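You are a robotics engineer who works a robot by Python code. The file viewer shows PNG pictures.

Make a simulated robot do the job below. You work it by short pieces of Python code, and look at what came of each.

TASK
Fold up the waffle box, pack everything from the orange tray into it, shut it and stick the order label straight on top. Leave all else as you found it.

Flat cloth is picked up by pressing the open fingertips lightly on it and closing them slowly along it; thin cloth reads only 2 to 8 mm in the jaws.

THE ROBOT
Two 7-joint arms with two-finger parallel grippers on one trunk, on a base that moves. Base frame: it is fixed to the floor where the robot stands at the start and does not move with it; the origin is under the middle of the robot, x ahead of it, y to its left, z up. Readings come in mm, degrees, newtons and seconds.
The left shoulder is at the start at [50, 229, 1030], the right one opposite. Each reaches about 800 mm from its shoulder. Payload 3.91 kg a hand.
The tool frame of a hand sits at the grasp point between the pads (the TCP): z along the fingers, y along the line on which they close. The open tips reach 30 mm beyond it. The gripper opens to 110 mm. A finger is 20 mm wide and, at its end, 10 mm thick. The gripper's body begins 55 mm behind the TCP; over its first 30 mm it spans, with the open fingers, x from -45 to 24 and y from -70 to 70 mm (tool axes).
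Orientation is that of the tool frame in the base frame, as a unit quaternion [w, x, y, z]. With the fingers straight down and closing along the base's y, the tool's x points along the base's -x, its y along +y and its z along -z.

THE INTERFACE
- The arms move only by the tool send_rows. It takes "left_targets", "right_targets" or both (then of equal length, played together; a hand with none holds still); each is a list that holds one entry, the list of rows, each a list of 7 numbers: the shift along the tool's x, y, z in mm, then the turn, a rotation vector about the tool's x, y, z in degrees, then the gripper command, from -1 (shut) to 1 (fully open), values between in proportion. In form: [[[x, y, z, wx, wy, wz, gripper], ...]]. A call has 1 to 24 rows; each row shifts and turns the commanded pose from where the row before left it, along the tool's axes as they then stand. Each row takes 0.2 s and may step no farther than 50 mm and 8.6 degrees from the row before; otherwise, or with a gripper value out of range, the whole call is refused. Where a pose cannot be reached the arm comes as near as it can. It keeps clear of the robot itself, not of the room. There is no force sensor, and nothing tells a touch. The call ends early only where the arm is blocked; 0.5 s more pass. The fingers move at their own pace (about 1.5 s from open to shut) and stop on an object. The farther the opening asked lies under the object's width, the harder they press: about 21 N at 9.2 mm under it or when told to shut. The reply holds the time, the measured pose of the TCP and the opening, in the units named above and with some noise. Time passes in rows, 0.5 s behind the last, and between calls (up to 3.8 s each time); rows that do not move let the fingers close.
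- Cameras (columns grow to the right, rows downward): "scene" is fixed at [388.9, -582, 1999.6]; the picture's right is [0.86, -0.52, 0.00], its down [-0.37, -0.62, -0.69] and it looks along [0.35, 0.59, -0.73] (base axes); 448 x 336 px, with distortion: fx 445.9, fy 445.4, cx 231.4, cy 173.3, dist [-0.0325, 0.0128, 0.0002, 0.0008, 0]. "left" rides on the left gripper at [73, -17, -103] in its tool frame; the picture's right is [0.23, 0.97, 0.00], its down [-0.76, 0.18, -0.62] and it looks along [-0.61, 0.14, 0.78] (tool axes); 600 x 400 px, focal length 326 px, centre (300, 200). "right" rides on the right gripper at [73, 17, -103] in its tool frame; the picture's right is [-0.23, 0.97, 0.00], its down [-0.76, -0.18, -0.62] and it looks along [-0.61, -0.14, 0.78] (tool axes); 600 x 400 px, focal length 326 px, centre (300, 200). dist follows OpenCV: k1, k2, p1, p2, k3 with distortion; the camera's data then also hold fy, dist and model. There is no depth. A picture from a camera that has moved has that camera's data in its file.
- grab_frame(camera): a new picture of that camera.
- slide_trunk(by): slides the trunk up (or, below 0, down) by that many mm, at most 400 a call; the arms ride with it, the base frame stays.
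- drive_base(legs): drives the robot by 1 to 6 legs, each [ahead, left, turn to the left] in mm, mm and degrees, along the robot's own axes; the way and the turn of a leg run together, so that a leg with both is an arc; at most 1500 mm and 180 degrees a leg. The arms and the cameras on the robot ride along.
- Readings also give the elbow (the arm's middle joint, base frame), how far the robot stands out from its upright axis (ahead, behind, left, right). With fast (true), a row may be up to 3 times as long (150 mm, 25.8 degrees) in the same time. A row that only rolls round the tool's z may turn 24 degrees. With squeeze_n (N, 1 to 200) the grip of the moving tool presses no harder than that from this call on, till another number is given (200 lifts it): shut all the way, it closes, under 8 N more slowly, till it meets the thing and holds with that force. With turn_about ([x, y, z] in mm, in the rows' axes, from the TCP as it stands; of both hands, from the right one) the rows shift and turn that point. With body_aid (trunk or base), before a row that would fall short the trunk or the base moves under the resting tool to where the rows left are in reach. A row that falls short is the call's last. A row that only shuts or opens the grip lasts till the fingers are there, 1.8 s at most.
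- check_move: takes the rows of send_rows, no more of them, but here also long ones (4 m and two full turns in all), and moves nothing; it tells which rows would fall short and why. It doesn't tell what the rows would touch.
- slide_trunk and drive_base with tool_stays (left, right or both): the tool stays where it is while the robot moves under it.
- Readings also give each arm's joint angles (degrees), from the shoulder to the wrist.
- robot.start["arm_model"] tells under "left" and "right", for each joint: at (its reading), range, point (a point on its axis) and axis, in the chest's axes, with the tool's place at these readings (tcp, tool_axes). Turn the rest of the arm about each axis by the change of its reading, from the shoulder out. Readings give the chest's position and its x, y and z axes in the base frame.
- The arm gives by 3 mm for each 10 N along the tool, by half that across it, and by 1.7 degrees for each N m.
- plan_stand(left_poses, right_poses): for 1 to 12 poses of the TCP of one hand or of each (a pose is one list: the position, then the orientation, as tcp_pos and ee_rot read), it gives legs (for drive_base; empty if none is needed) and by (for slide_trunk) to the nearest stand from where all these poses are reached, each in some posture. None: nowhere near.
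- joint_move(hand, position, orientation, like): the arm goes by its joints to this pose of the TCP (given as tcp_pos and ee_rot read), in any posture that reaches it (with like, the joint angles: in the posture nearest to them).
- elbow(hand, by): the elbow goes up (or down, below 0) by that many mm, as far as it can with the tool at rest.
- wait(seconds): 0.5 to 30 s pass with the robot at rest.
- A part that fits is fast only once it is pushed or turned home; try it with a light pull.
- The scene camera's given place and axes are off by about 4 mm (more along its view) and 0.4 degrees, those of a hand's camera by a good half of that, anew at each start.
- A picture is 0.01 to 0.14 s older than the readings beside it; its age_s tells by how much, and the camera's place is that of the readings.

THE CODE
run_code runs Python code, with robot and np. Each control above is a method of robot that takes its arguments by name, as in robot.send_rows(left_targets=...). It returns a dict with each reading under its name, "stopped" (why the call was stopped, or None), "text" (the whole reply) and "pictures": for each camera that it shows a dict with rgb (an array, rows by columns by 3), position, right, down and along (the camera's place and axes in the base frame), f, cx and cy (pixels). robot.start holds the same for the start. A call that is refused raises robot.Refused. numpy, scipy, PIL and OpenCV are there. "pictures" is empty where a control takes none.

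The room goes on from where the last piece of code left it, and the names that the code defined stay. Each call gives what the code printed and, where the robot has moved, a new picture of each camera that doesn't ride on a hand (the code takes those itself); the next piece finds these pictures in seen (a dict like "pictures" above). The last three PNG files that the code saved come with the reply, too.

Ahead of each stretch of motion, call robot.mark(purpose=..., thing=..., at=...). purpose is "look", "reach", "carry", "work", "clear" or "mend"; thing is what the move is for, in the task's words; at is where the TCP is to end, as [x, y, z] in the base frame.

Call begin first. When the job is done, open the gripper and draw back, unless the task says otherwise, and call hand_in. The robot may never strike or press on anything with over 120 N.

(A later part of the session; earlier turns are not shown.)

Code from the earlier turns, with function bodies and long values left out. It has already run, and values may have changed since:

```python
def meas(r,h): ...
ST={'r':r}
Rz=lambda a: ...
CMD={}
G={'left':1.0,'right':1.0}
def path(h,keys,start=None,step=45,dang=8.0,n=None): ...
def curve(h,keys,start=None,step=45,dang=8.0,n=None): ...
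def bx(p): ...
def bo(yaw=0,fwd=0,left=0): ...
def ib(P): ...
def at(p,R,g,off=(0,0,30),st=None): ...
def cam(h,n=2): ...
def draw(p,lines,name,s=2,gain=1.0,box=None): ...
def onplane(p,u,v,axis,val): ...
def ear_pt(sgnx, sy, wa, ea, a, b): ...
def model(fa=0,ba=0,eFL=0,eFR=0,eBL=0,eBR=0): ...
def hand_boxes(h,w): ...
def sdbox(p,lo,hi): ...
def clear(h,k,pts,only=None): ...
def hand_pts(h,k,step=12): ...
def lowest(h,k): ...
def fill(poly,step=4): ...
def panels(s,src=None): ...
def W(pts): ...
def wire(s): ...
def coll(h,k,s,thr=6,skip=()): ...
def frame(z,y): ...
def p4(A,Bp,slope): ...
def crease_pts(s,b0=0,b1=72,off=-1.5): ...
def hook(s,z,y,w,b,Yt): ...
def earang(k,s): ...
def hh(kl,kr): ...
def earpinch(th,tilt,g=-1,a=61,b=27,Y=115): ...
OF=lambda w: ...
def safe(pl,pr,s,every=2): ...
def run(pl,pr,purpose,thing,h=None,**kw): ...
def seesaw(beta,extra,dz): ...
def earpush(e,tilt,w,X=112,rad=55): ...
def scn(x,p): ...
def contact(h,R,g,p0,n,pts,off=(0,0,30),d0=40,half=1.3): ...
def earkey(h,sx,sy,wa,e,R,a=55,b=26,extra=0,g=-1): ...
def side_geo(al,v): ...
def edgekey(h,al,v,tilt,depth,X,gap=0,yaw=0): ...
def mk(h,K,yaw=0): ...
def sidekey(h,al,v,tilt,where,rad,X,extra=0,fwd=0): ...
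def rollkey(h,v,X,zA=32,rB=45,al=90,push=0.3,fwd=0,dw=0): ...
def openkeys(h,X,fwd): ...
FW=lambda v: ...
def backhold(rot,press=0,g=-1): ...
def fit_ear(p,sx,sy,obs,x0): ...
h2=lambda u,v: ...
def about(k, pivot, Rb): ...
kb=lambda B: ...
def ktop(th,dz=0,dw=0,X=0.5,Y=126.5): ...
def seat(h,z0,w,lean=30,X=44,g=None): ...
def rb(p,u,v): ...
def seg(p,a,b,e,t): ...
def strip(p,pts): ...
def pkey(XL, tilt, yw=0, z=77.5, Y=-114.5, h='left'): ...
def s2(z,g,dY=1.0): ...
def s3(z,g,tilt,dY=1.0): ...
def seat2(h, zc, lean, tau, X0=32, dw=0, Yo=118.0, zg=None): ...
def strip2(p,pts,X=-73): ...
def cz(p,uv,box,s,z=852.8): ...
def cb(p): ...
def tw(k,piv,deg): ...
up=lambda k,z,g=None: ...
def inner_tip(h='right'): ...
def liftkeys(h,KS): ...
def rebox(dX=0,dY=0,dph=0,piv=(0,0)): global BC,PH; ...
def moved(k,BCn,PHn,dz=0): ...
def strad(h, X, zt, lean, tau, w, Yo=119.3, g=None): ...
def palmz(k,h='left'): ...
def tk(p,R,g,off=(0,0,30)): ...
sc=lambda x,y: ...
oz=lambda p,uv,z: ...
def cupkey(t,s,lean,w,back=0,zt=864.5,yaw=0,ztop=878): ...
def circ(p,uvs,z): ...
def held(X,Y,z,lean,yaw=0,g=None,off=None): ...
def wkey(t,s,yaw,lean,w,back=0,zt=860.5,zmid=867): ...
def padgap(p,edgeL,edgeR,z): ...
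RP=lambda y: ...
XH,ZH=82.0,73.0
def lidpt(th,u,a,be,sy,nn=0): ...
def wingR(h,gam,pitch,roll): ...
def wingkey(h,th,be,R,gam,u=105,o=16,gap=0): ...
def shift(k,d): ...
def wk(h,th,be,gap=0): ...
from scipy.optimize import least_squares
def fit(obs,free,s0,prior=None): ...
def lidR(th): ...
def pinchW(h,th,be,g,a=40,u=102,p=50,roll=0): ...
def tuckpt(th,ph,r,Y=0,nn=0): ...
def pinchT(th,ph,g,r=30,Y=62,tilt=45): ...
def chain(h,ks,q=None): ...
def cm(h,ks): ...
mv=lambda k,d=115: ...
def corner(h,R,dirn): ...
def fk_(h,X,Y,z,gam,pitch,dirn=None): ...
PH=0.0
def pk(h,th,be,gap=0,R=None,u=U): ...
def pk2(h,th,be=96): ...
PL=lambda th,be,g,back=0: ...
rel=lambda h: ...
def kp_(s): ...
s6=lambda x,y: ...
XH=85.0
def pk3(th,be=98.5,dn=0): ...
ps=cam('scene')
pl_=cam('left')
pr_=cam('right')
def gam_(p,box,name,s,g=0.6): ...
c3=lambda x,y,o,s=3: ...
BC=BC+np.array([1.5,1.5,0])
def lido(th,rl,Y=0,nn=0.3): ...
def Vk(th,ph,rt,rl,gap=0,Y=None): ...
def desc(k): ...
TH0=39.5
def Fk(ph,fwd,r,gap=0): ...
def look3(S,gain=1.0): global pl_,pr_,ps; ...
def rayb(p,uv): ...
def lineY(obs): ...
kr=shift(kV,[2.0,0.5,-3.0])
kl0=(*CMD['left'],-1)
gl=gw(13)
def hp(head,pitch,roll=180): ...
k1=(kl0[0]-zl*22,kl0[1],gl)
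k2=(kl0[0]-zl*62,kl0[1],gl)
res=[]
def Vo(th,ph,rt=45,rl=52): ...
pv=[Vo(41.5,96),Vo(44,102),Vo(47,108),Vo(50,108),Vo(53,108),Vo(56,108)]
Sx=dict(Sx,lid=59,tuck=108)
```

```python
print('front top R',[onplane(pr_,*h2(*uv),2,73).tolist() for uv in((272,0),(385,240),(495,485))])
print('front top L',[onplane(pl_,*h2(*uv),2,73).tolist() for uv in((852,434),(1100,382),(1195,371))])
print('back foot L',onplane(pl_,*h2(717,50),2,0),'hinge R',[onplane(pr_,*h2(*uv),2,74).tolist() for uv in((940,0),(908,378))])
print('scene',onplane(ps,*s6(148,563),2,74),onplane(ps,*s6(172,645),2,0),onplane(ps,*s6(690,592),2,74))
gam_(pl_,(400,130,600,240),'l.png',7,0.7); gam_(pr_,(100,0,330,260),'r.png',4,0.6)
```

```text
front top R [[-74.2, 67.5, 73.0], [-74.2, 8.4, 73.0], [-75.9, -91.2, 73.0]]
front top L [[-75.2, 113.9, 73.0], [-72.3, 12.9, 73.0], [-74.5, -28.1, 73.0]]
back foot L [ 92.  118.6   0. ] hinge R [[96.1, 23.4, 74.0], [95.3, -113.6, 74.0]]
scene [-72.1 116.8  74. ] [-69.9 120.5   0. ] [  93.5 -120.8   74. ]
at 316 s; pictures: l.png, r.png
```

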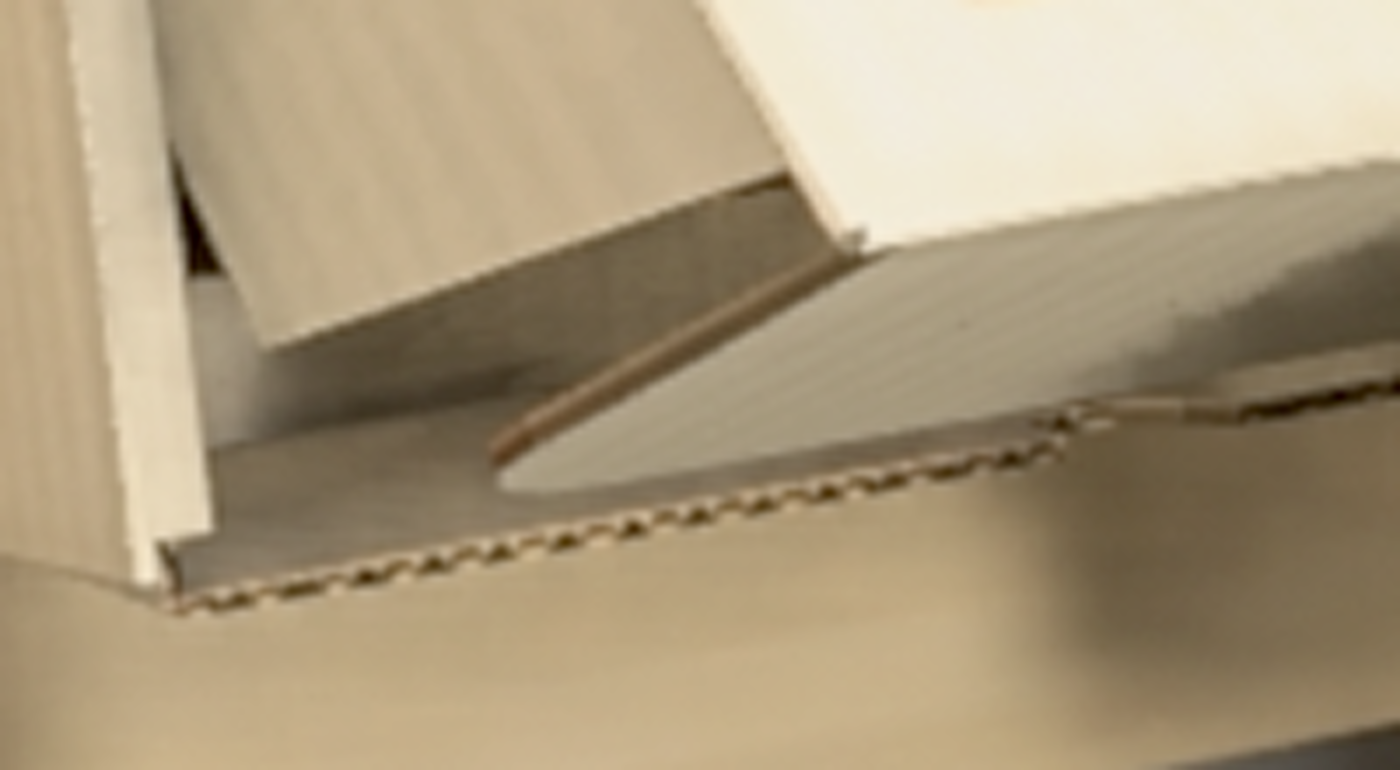

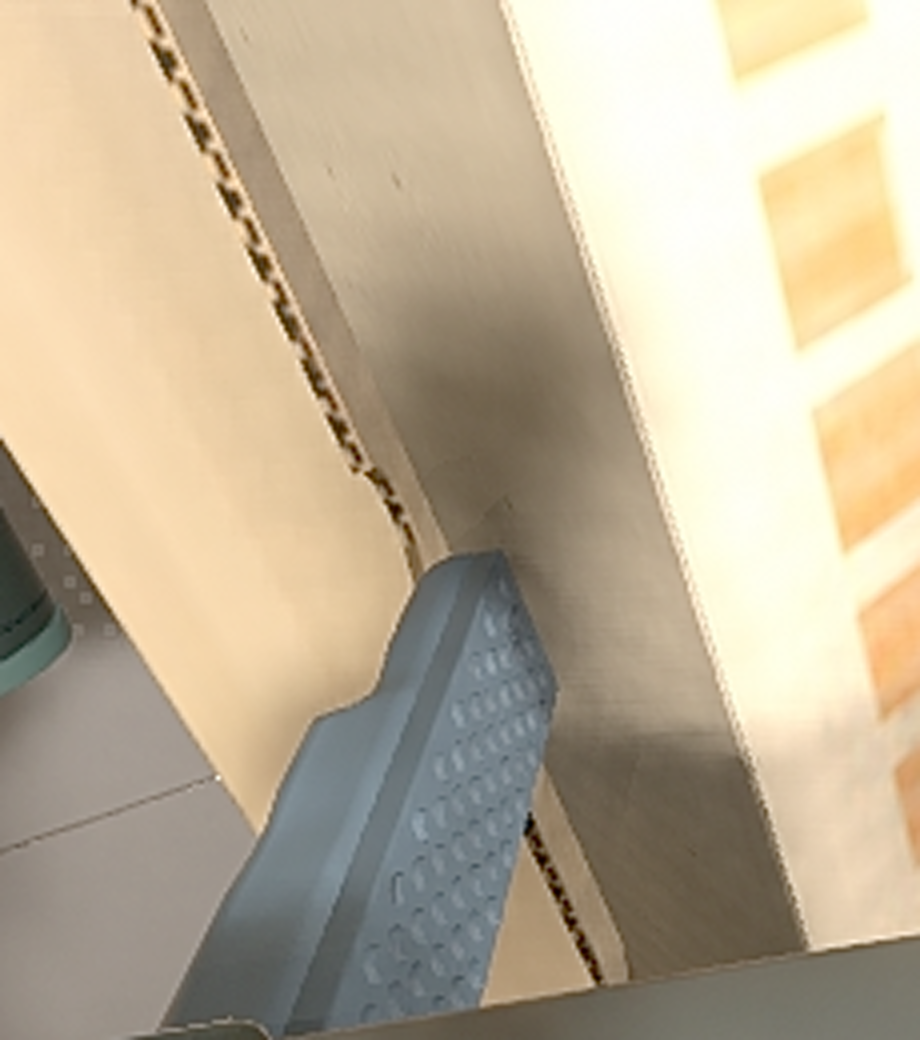

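```python
BC=BC+np.array([10,-1,0])
def VV(th,ph,L=160.3,l=69.3):
    c=np.array([XH,ZH])+L*np.array([-np.sin(np.radians(th)),np.cos(np.radians(th))])+1.3*np.array([np.cos(np.radians(th)),np.sin(np.radians(th))])
    t=np.radians(th+ph); return c,c+l*np.array([-np.sin(t),np.cos(t)])
def fitV(oc,ot,x0):
    def res(x):
        c,t=VV(*x); e=[]
        for O,pt in((oc,c),(ot,t)):
            for p,uv in O:
                o,d=rayb(p,uv); n=np.array([-d[2],d[0]]); n/=np.linalg.norm(n); e.append(n@(pt-o[[0,2]]))
        return e
    f=least_squares(res,x0); c,t=VV(*f.x); print('th,ph',f.x.round(1),'crease',c.round(1),'tip',t.round(1),'R',np.linalg.norm(t-[XH,ZH]).round(1),f.fun.round(1)); return f.x
oL=(400,130); oR=(100,0)
x=fitV([(pl_,c3(890,250,oL,7)),(pl_,c3(1400,160,oL,7)),(pr_,c3(500,0,oR,4)),(pr_,c3(805,950,oR,4))],[(pl_,c3(570,492,oL,7)),(pl_,c3(1400,340,oL,7)),(pr_,c3(207,0,oR,4)),(pr_,c3(440,540,oR,4))],[56,100])
P,R=meas(ST['r'],'right'); w=ST['r']['right_width']
c,t=VV(*x)
for sy in(-1,1):
    q=ib(P+R@[0,sy*w/2,30]); d=(t-c if sy<0 else np.array([XH,ZH+1.3])-c); d/=np.linalg.norm(d); v=q[[0,2]]-c; print(q.round(1),'r',(v@d).round(1),'off',np.cross(d,v).round(1))
print(onplane(pl_,*c3(270,348,oL,7),1,109.5),lidpt(x[0],134,64,88,1), onplane(pl_,*c3(785,172,oL,7),1,108.3),lidpt(x[0],154,0,88,1))
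Sx=dict(Sx,lid=x[0]+3,tuck=x[1]); draw(pl_,wire(Sx),'l.png',s=4,box=(340,0,600,250)); draw(ps,wire(Sx),'s.png',s=6,gain=1.8,box=(90,100,250,270))
```

```text
th,ph [ 58.6 100.5] crease [-51.1 157.7] tip [-75.9  92.9] R 162.1 [ 0.1 -0.3 -0.1  0.2  0.2 -0.4 -0.4  0.5]
[-68.2   2.  116.9] r 44.1 off -1.3
[-10.4   1.9 133.1] r 47.6 off 0.3
[-58.4 109.5  85.7] [-62.69723167 109.23356779  88.24922728] [-45.4 108.3 151.1] [-46.43165857 107.         153.260321  ]
at 316 s; pictures: l.png, s.png
```

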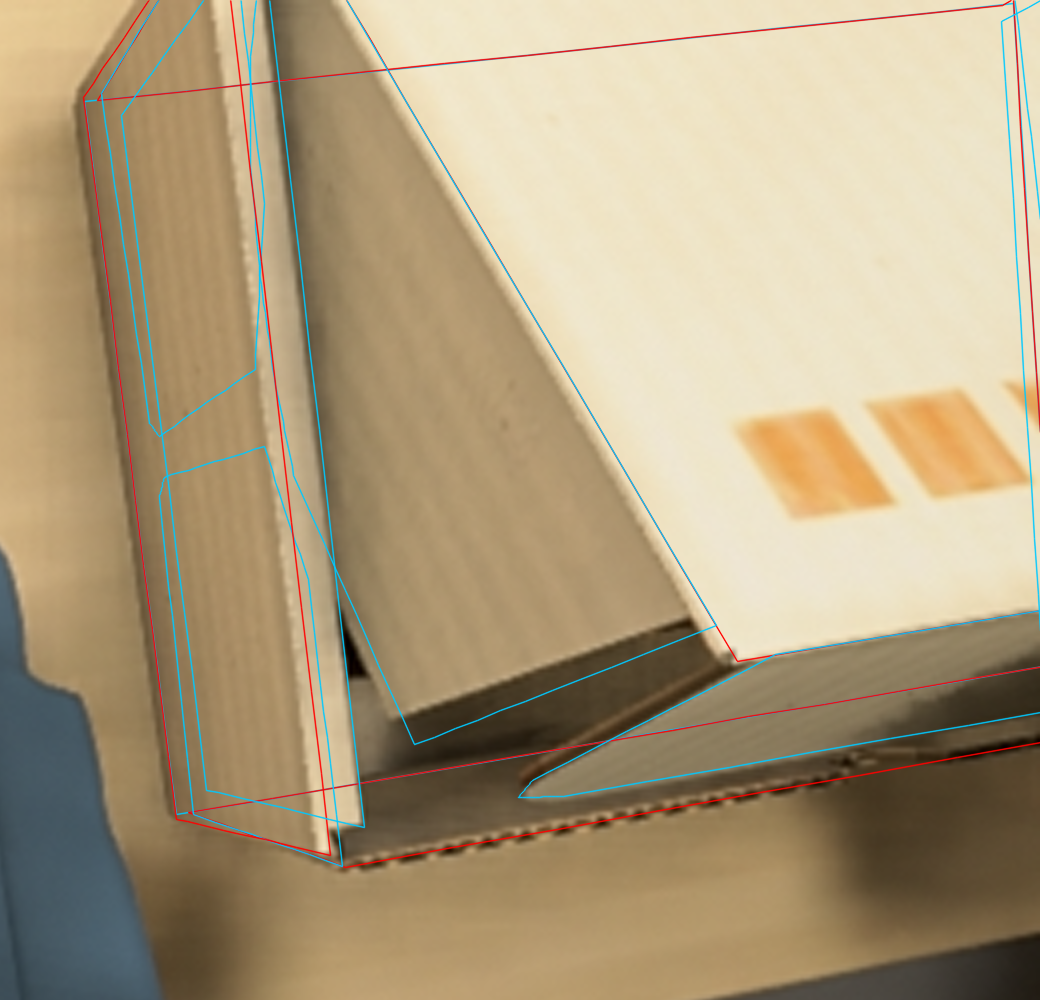

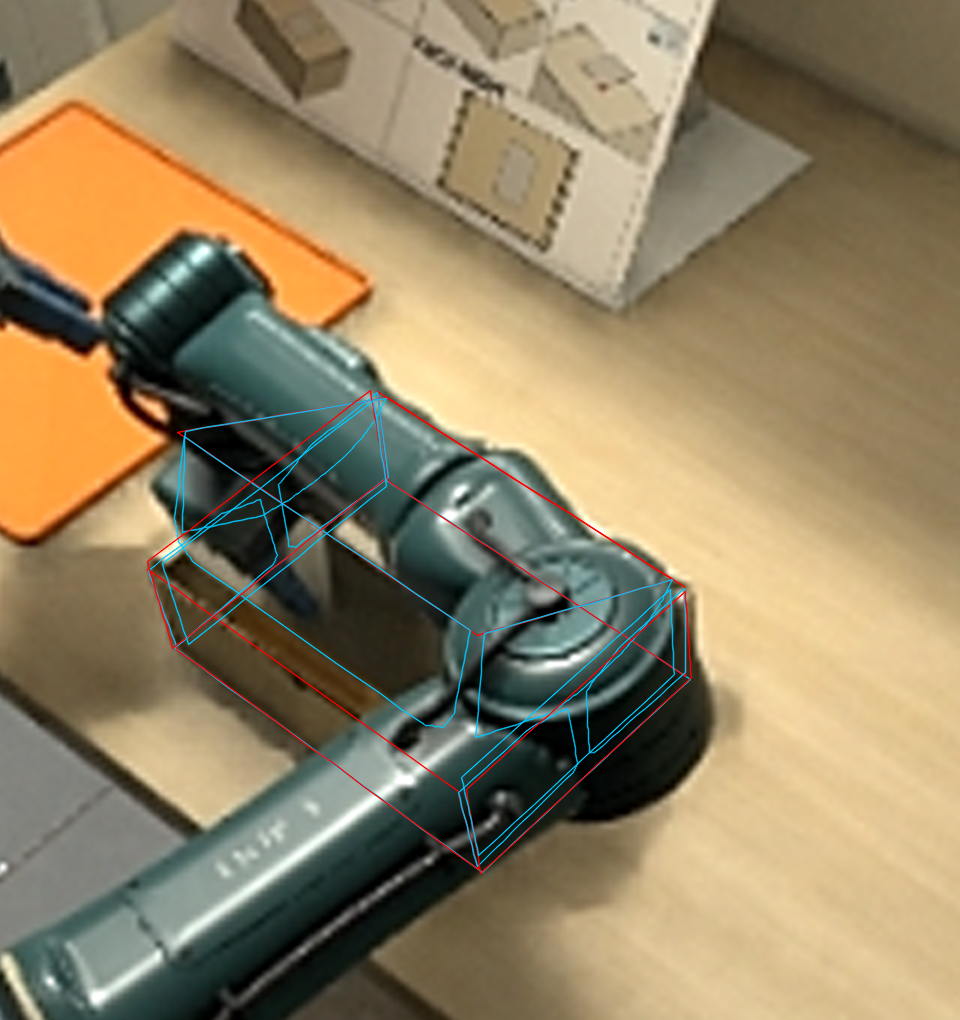

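```python
kS=(*CMD['right'],G['right']); THS=58.6
def roth(k,d,dx=0):
    Q=Rz(PH)@lidR(d)@Rz(-PH); c=bx([XH,0,ZH]); return (c+Q@(k[0]-c)+Rz(PH)@np.array([dx,0,0.]),Q@k[1],k[2])
pv=[roth(kS,d,d*0.15) for d in (2.5,5)]
print(hh((*CMD['left'],G['left']),roth(kS,11)))
r=run(None,pv,'work','waffle box lid')
Sx=dict(Sx,lid=THS+5+3); ps=cam('scene'); pl_=cam('left'); pr_=cam('right')
gam_(pl_,(400,130,600,240),'l.png',7,0.7); gam_(pr_,(100,0,330,260),'r.png',4,0.6); draw(pl_,wire(Sx),'l2.png',s=4,box=(340,0,600,250))
```

```text
58.7
["right joints allow a turn about the tool's z of: [190.0, -170.0]"]
left tip [710.8 276.8 999.8] dev [-1.6 -1.3 -0.2] rot [ 0.1 -0.   0.2] w 13.0 q [132, 54, -139, 127, -111, 43, 60]
right tip [693.2  69.9 964. ] dev [-2.6  1.2  0.7] rot [ 0.4 -0.   0. ] w 60.2 q [99, 17, -101, 105, -104, 79, 0]
t 316.7 stopped None chest [ 233.    77.6 1179.7]
at 317 s; pictures: scene, l.png, r.png, l2.png
```

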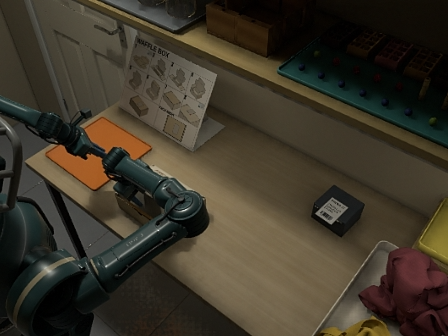

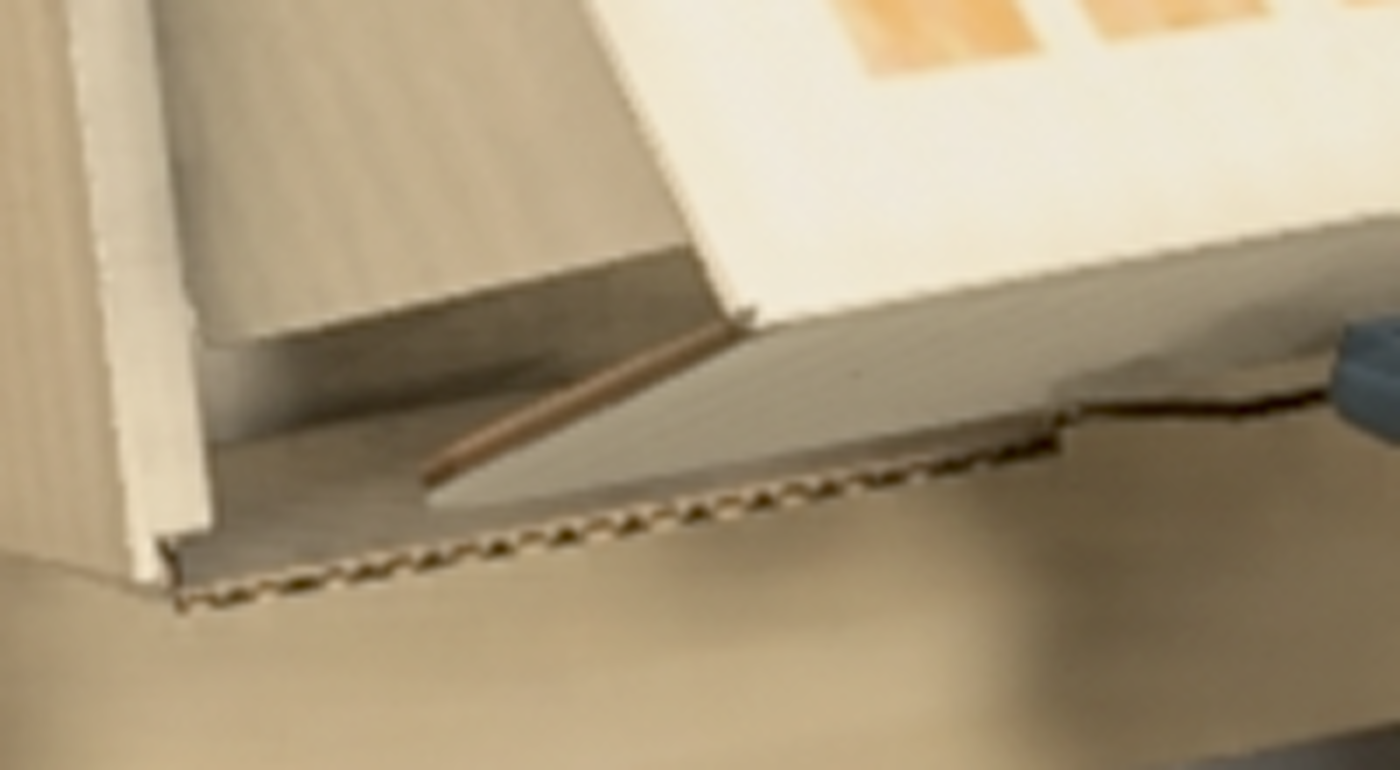

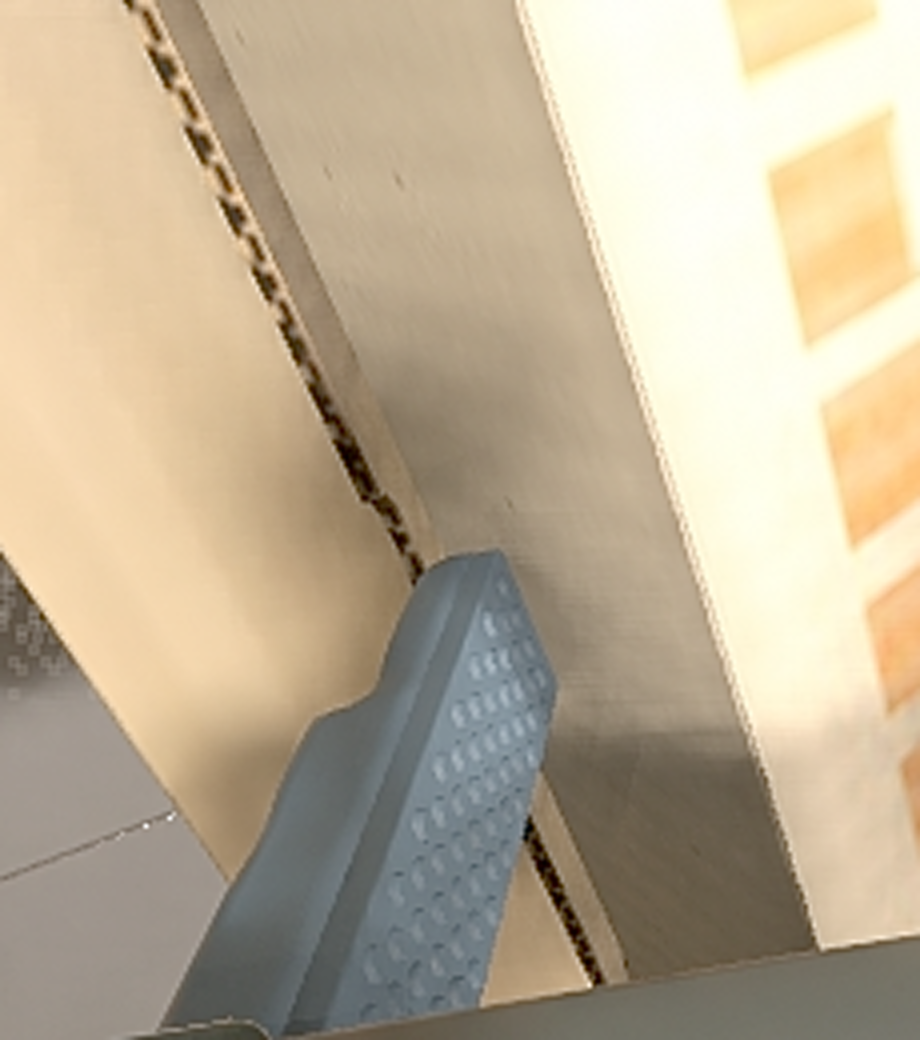

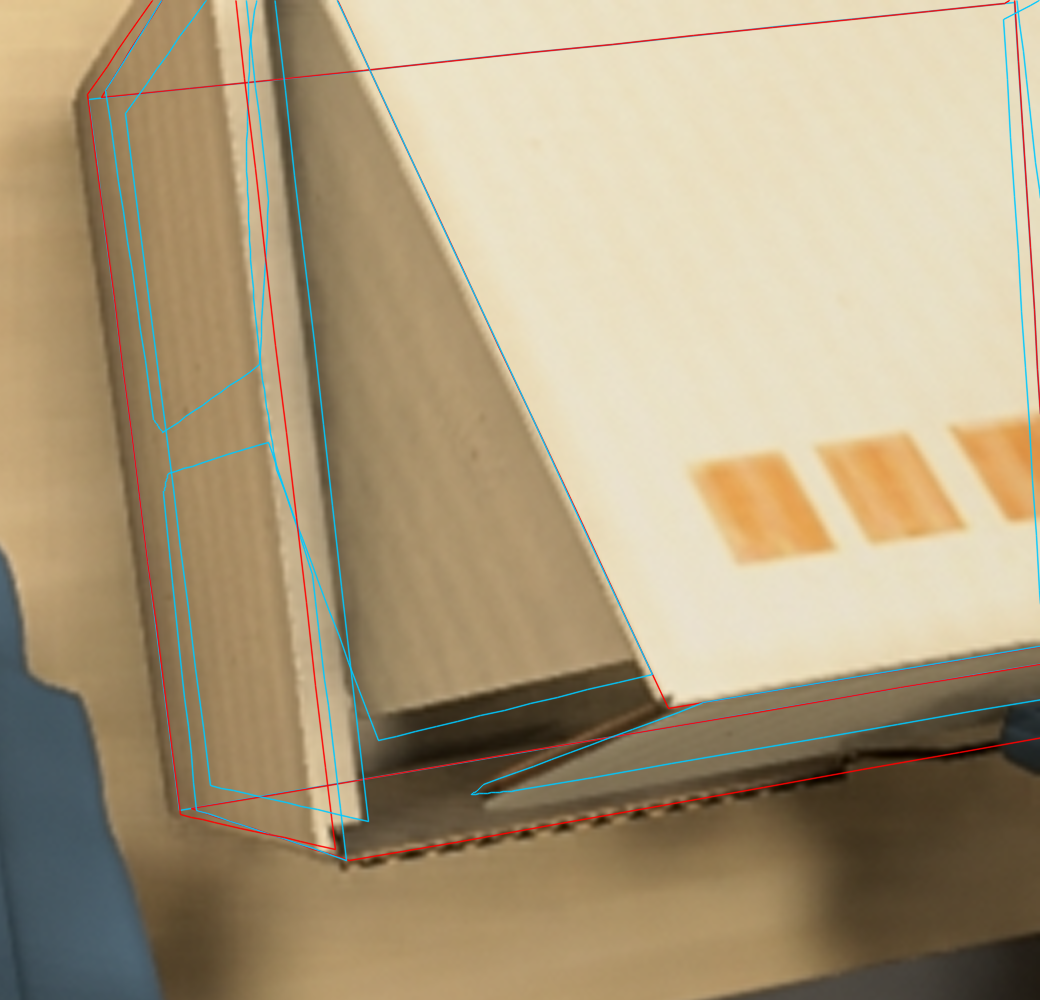

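```python
pv=[roth(kS,7.5,2.5),roth(kS,10,3),roth(kS,12.3,3)]
print(lowest('right',pv[-1]))
r=run(None,pv,'work','waffle box lid')
Sx=dict(Sx,lid=THS+12+3,tuck=98); ps=cam('scene'); pl_=cam('left'); pr_=cam('right')
gam_(pl_,(400,130,600,240),'l.png',7,0.7); gam_(pr_,(100,0,480,260),'r.png',4,0.6); draw(pl_,wire(Sx),'l2.png',s=4,box=(340,0,600,250))
```

```text
{'f+': 110.4, 'f-': 78.5, 'body': 139.6, 'wrist': 191.1, 'cam': 204.8, 'brk': 226.7}
["right joints allow a turn about the tool's z of: [200.0, -190.0]"]
left tip [711.  277.  999.7] dev [-1.4 -1.1 -0.3] rot [ 0.1 -0.   0.2] w 13.0 q [132, 54, -139, 127, -111, 43, 60]
right tip [693.2  69.1 948.7] dev [-0.9  0.5  1.9] rot [ 0.1 -0.2  0.1] w 59.9 q [98, 16, -105, 110, -115, 78, 9]
t 317.7 stopped None chest [ 233.2   77.8 1179.7]
at 318 s; pictures: scene, l.png, r.png, l2.png
```

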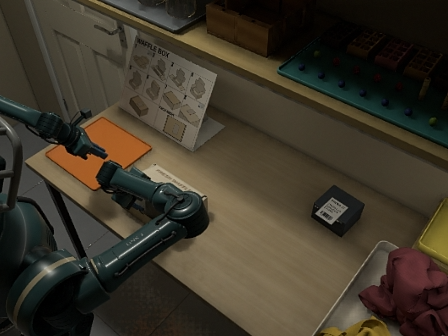

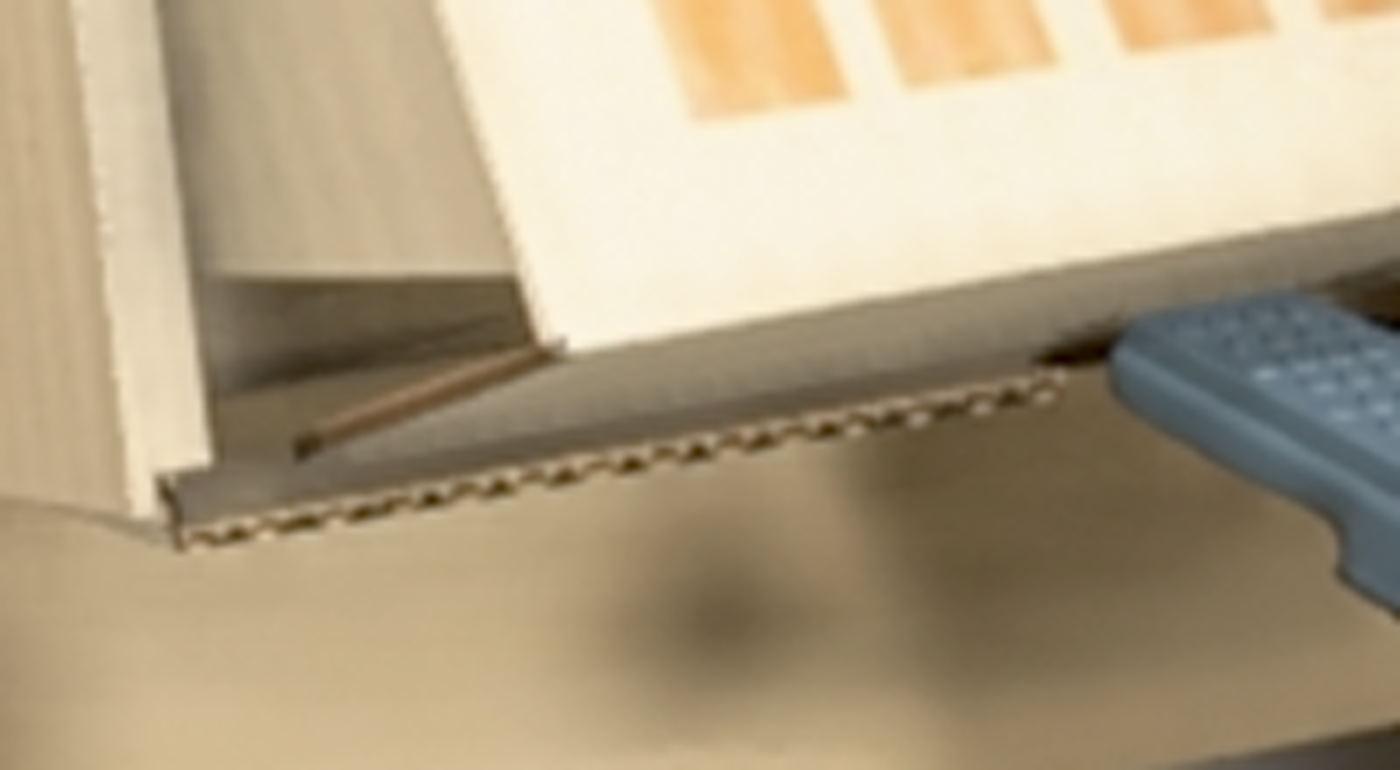

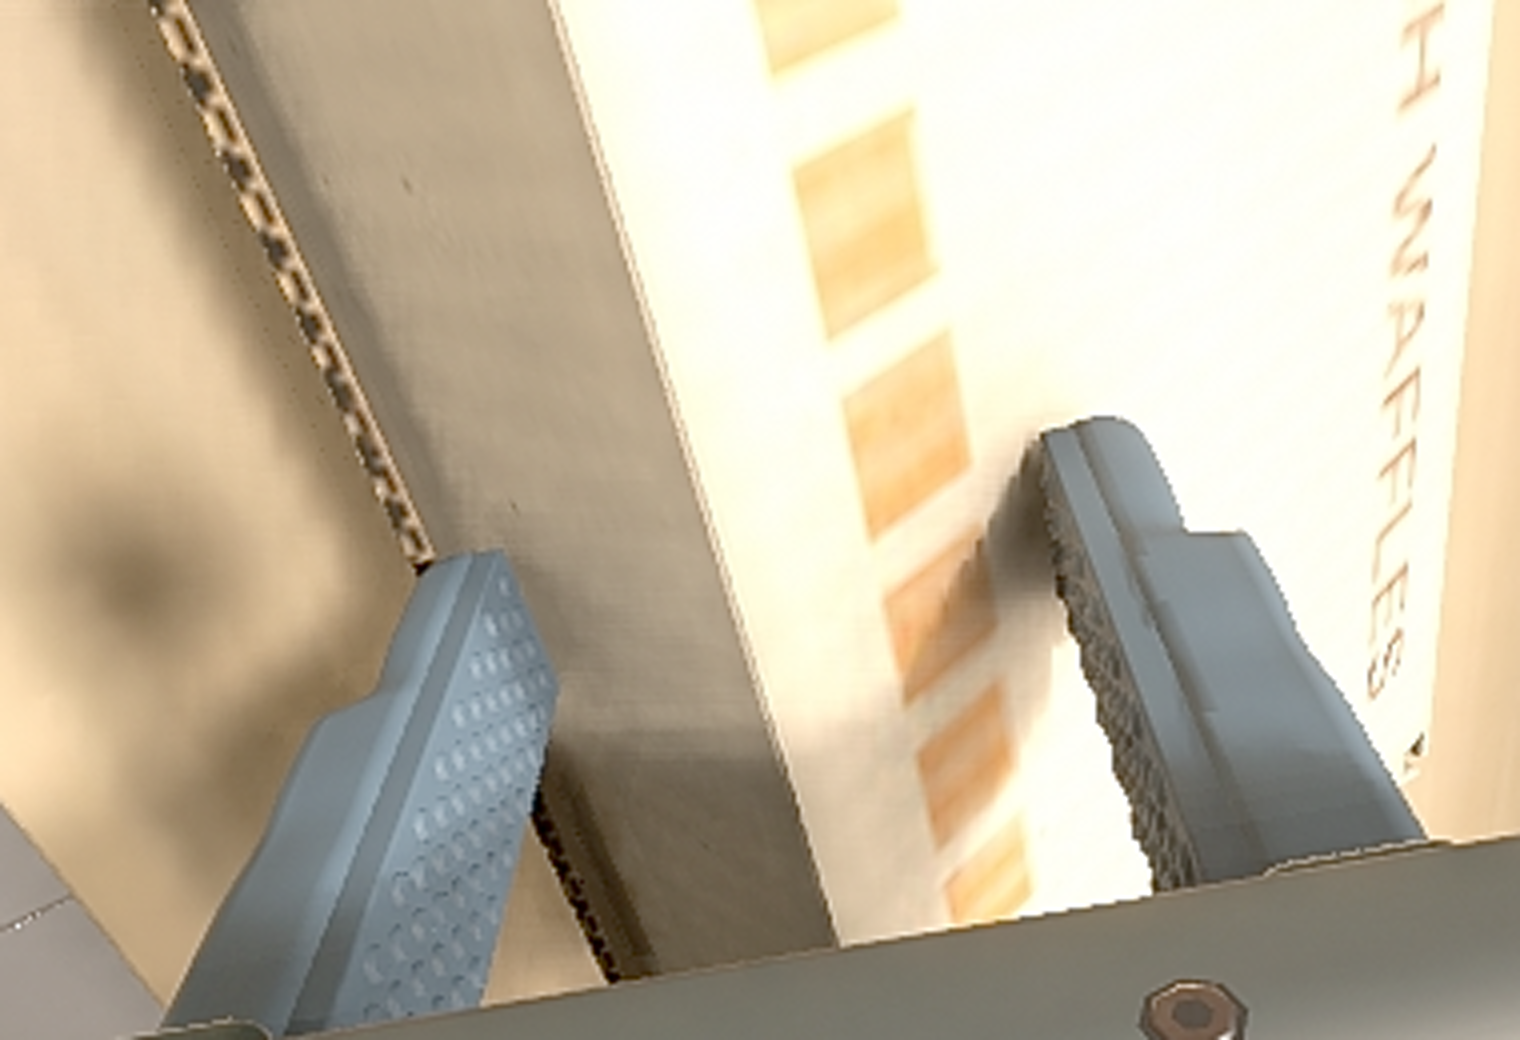

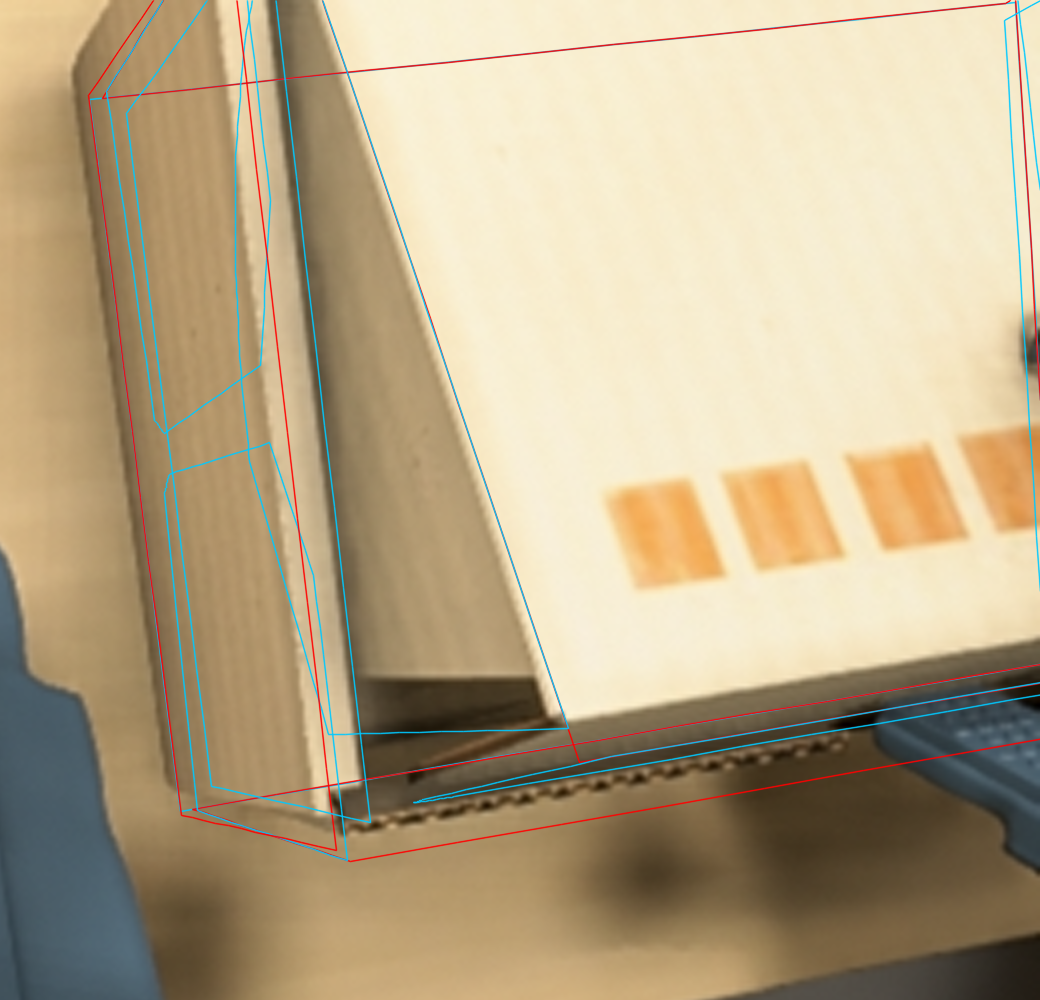

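```python
print('front top L',[onplane(pl_,*c3(*uv,oL,7),2,73).tolist() for uv in((185,540),(1040,390))])
BC=BC+np.array([6,0,0])
P,R=meas(ST['r'],'right'); w=ST['r']['right_width']; q=ib(P+R@[0,w/2,30]); v=q[[0,2]]-[XH,ZH]; uq=np.linalg.norm(v); thq=np.degrees(np.arctan2(-v[0],v[1])); print(q,uq,thq)
Pc,Rc=CMD['right']; qc=ib(Pc+Rc@[0,w/2,30]); print(qc)
f0=desc((Pc,Rc,0))[2]; g=G['right']; pv=[]
for u_ in np.linspace(0,1,8)[1:]:
    th=thq+(90.6-thq)*u_; fw=f0+(-6-f0)*min(1,u_*1.12)
    p=np.array([XH-uq*np.sin(np.radians(th)),qc[1],ZH+uq*np.cos(np.radians(th))])+(qc-q)*[1,0,1]*(1-u_)
    pv.append(at(p,bo(-90,fw),g,(0,w/2,30))); print(round(th,1),desc(pv[-1]),lowest('right',pv[-1]))
r=run(None,pv,'work','waffle box lid')
Sx=dict(Sx,lid=93,tuck=86); look3(Sx)
```

```text
front top L [[-78.7, 114.9, 73.0], [-78.7, 15.7, 73.0]]
[-23.69812307   2.09422685 112.675537  ] 115.71270541361969 69.94758198657497
[-22.88505332   1.5        110.66965   ]
72.9 ([-52.6, 1.5, 94.0], 'fwd', 22.2, 'w', 58.9) {'f+': 105.1, 'f-': 79.1, 'body': 146.2, 'wrist': 197.3, 'cam': 206.9, 'brk': 228.8}
75.8 ([-55.3, 1.5, 91.2], 'fwd', 16.8, 'w', 58.9) {'f+': 99.7, 'f-': 79.7, 'body': 152.2, 'wrist': 202.6, 'cam': 207.9, 'brk': 229.7}
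78.8 ([-57.4, 1.5, 88.4], 'fwd', 11.5, 'w', 58.9) {'f+': 94.2, 'f-': 80.5, 'body': 157.8, 'wrist': 206.8, 'cam': 207.9, 'brk': 229.3}
81.7 ([-58.9, 1.5, 85.6], 'fwd', 6.1, 'w', 58.9) {'f+': 88.7, 'f-': 81.4, 'body': 162.7, 'wrist': 210.1, 'cam': 206.9, 'brk': 227.7}
84.7 ([-59.9, 1.5, 82.7], 'fwd', 0.7, 'w', 58.9) {'f+': 83.1, 'f-': 82.2, 'body': 166.9, 'wrist': 212.2, 'cam': 204.7, 'brk': 224.8}
87.6 ([-60.4, 1.5, 79.9], 'fwd', -4.7, 'w', 58.9) {'f+': 76.7, 'f-': 82.3, 'body': 158.9, 'wrist': 205.8, 'cam': 198.7, 'brk': 219.4}
90.6 ([-60.5, 1.5, 74.9], 'fwd', -6.0, 'w', 58.9) {'f+': 70.8, 'f-': 78.0, 'body': 152.1, 'wrist': 199.5, 'cam': 192.7, 'brk': 213.5}
["right joints allow a turn about the tool's z of: [210.0, -150.0]"]
left tip [711.1 277.1 999.6] dev [-1.3 -1.  -0.4] rot [ 0.1 -0.   0.2] w 13.0 q [132, 54, -139, 127, -112, 43, 60]
right tip [683.9  68.9 926.8] dev [0.7 0.4 1.9] rot [ 0.  -0.7 -0.3] w 59.2 q [91, 14, -98, 85, -83, 84, -20]
t 319.5 stopped None chest [ 233.6   78.5 1182. ]
at 320 s; pictures: scene, s.png, l.png, r.png
```

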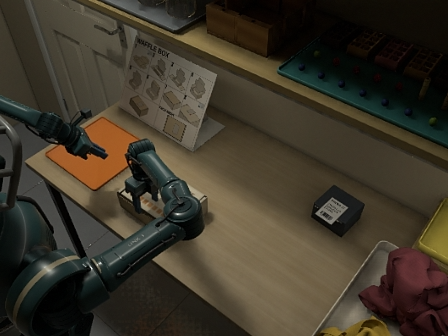

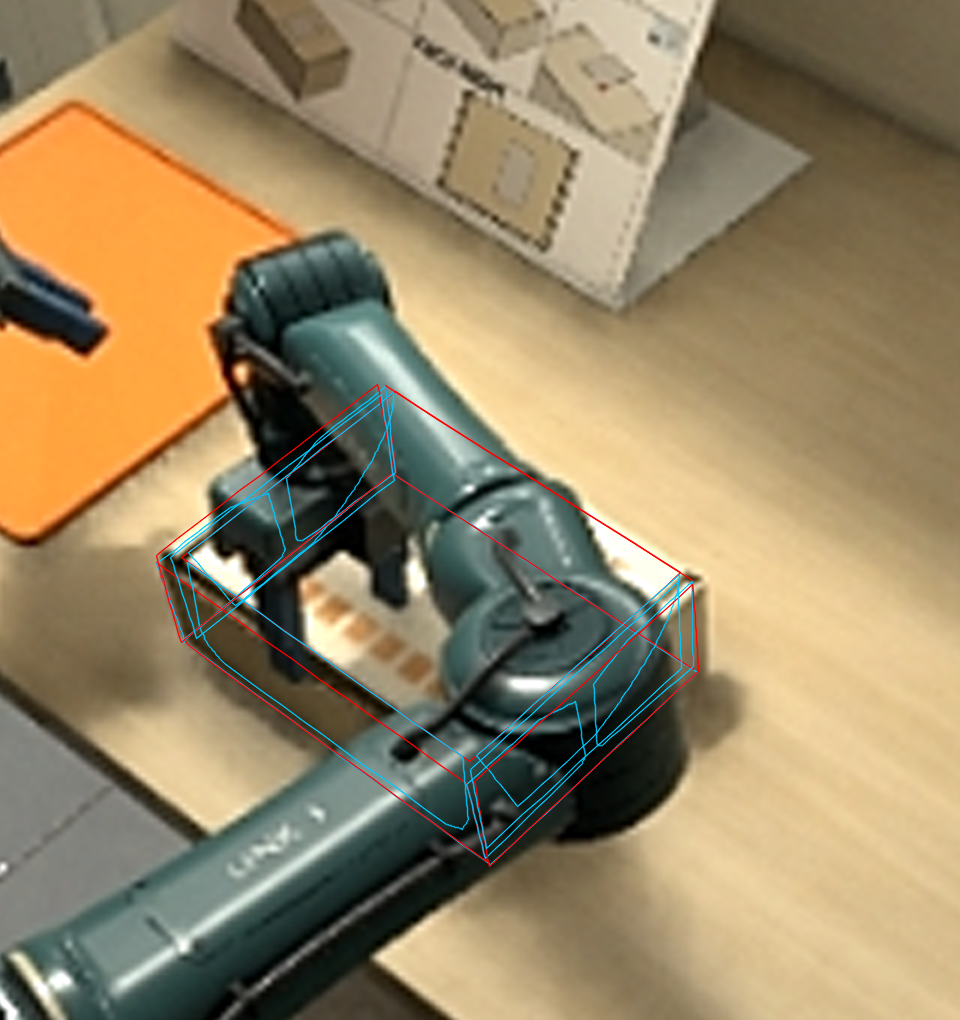

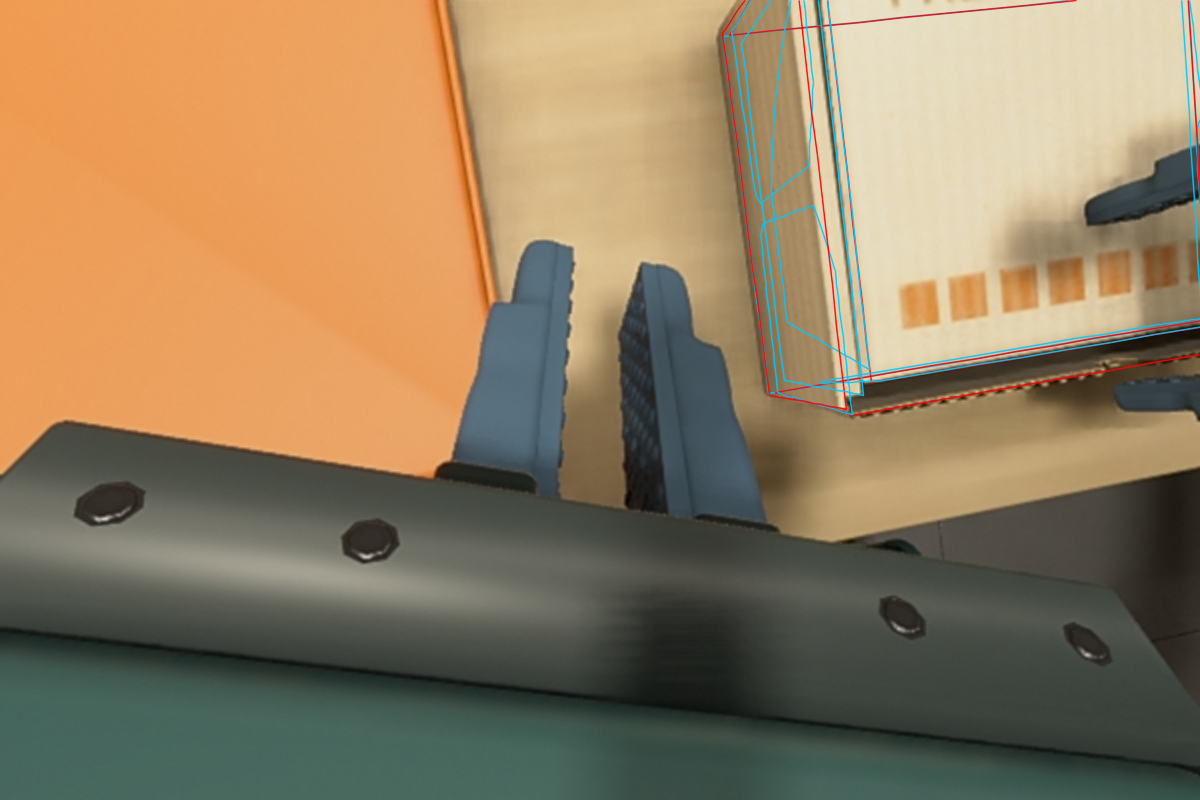

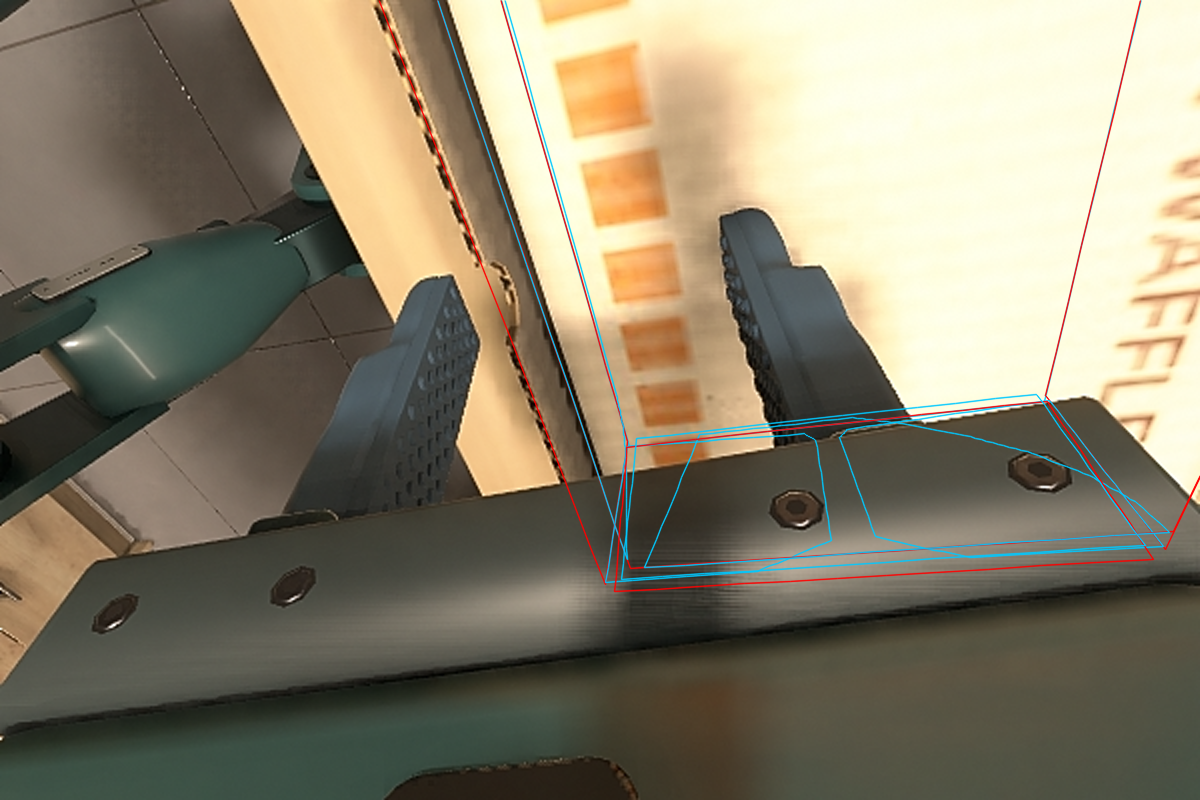

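```python
gam_(pl_,(380,130,500,230),'l.png',10,0.8); gam_(pl_,(350,0,600,230),'l2.png',5,0.9)
print(lowest('right',(*meas(ST['r'],'right'),G['right'])))
```

```text
{'f+': 73.1, 'f-': 79.6, 'body': 154.9, 'wrist': 202.0, 'cam': 195.2, 'brk': 215.9}
at 320 s; pictures: l.png, l2.png
```

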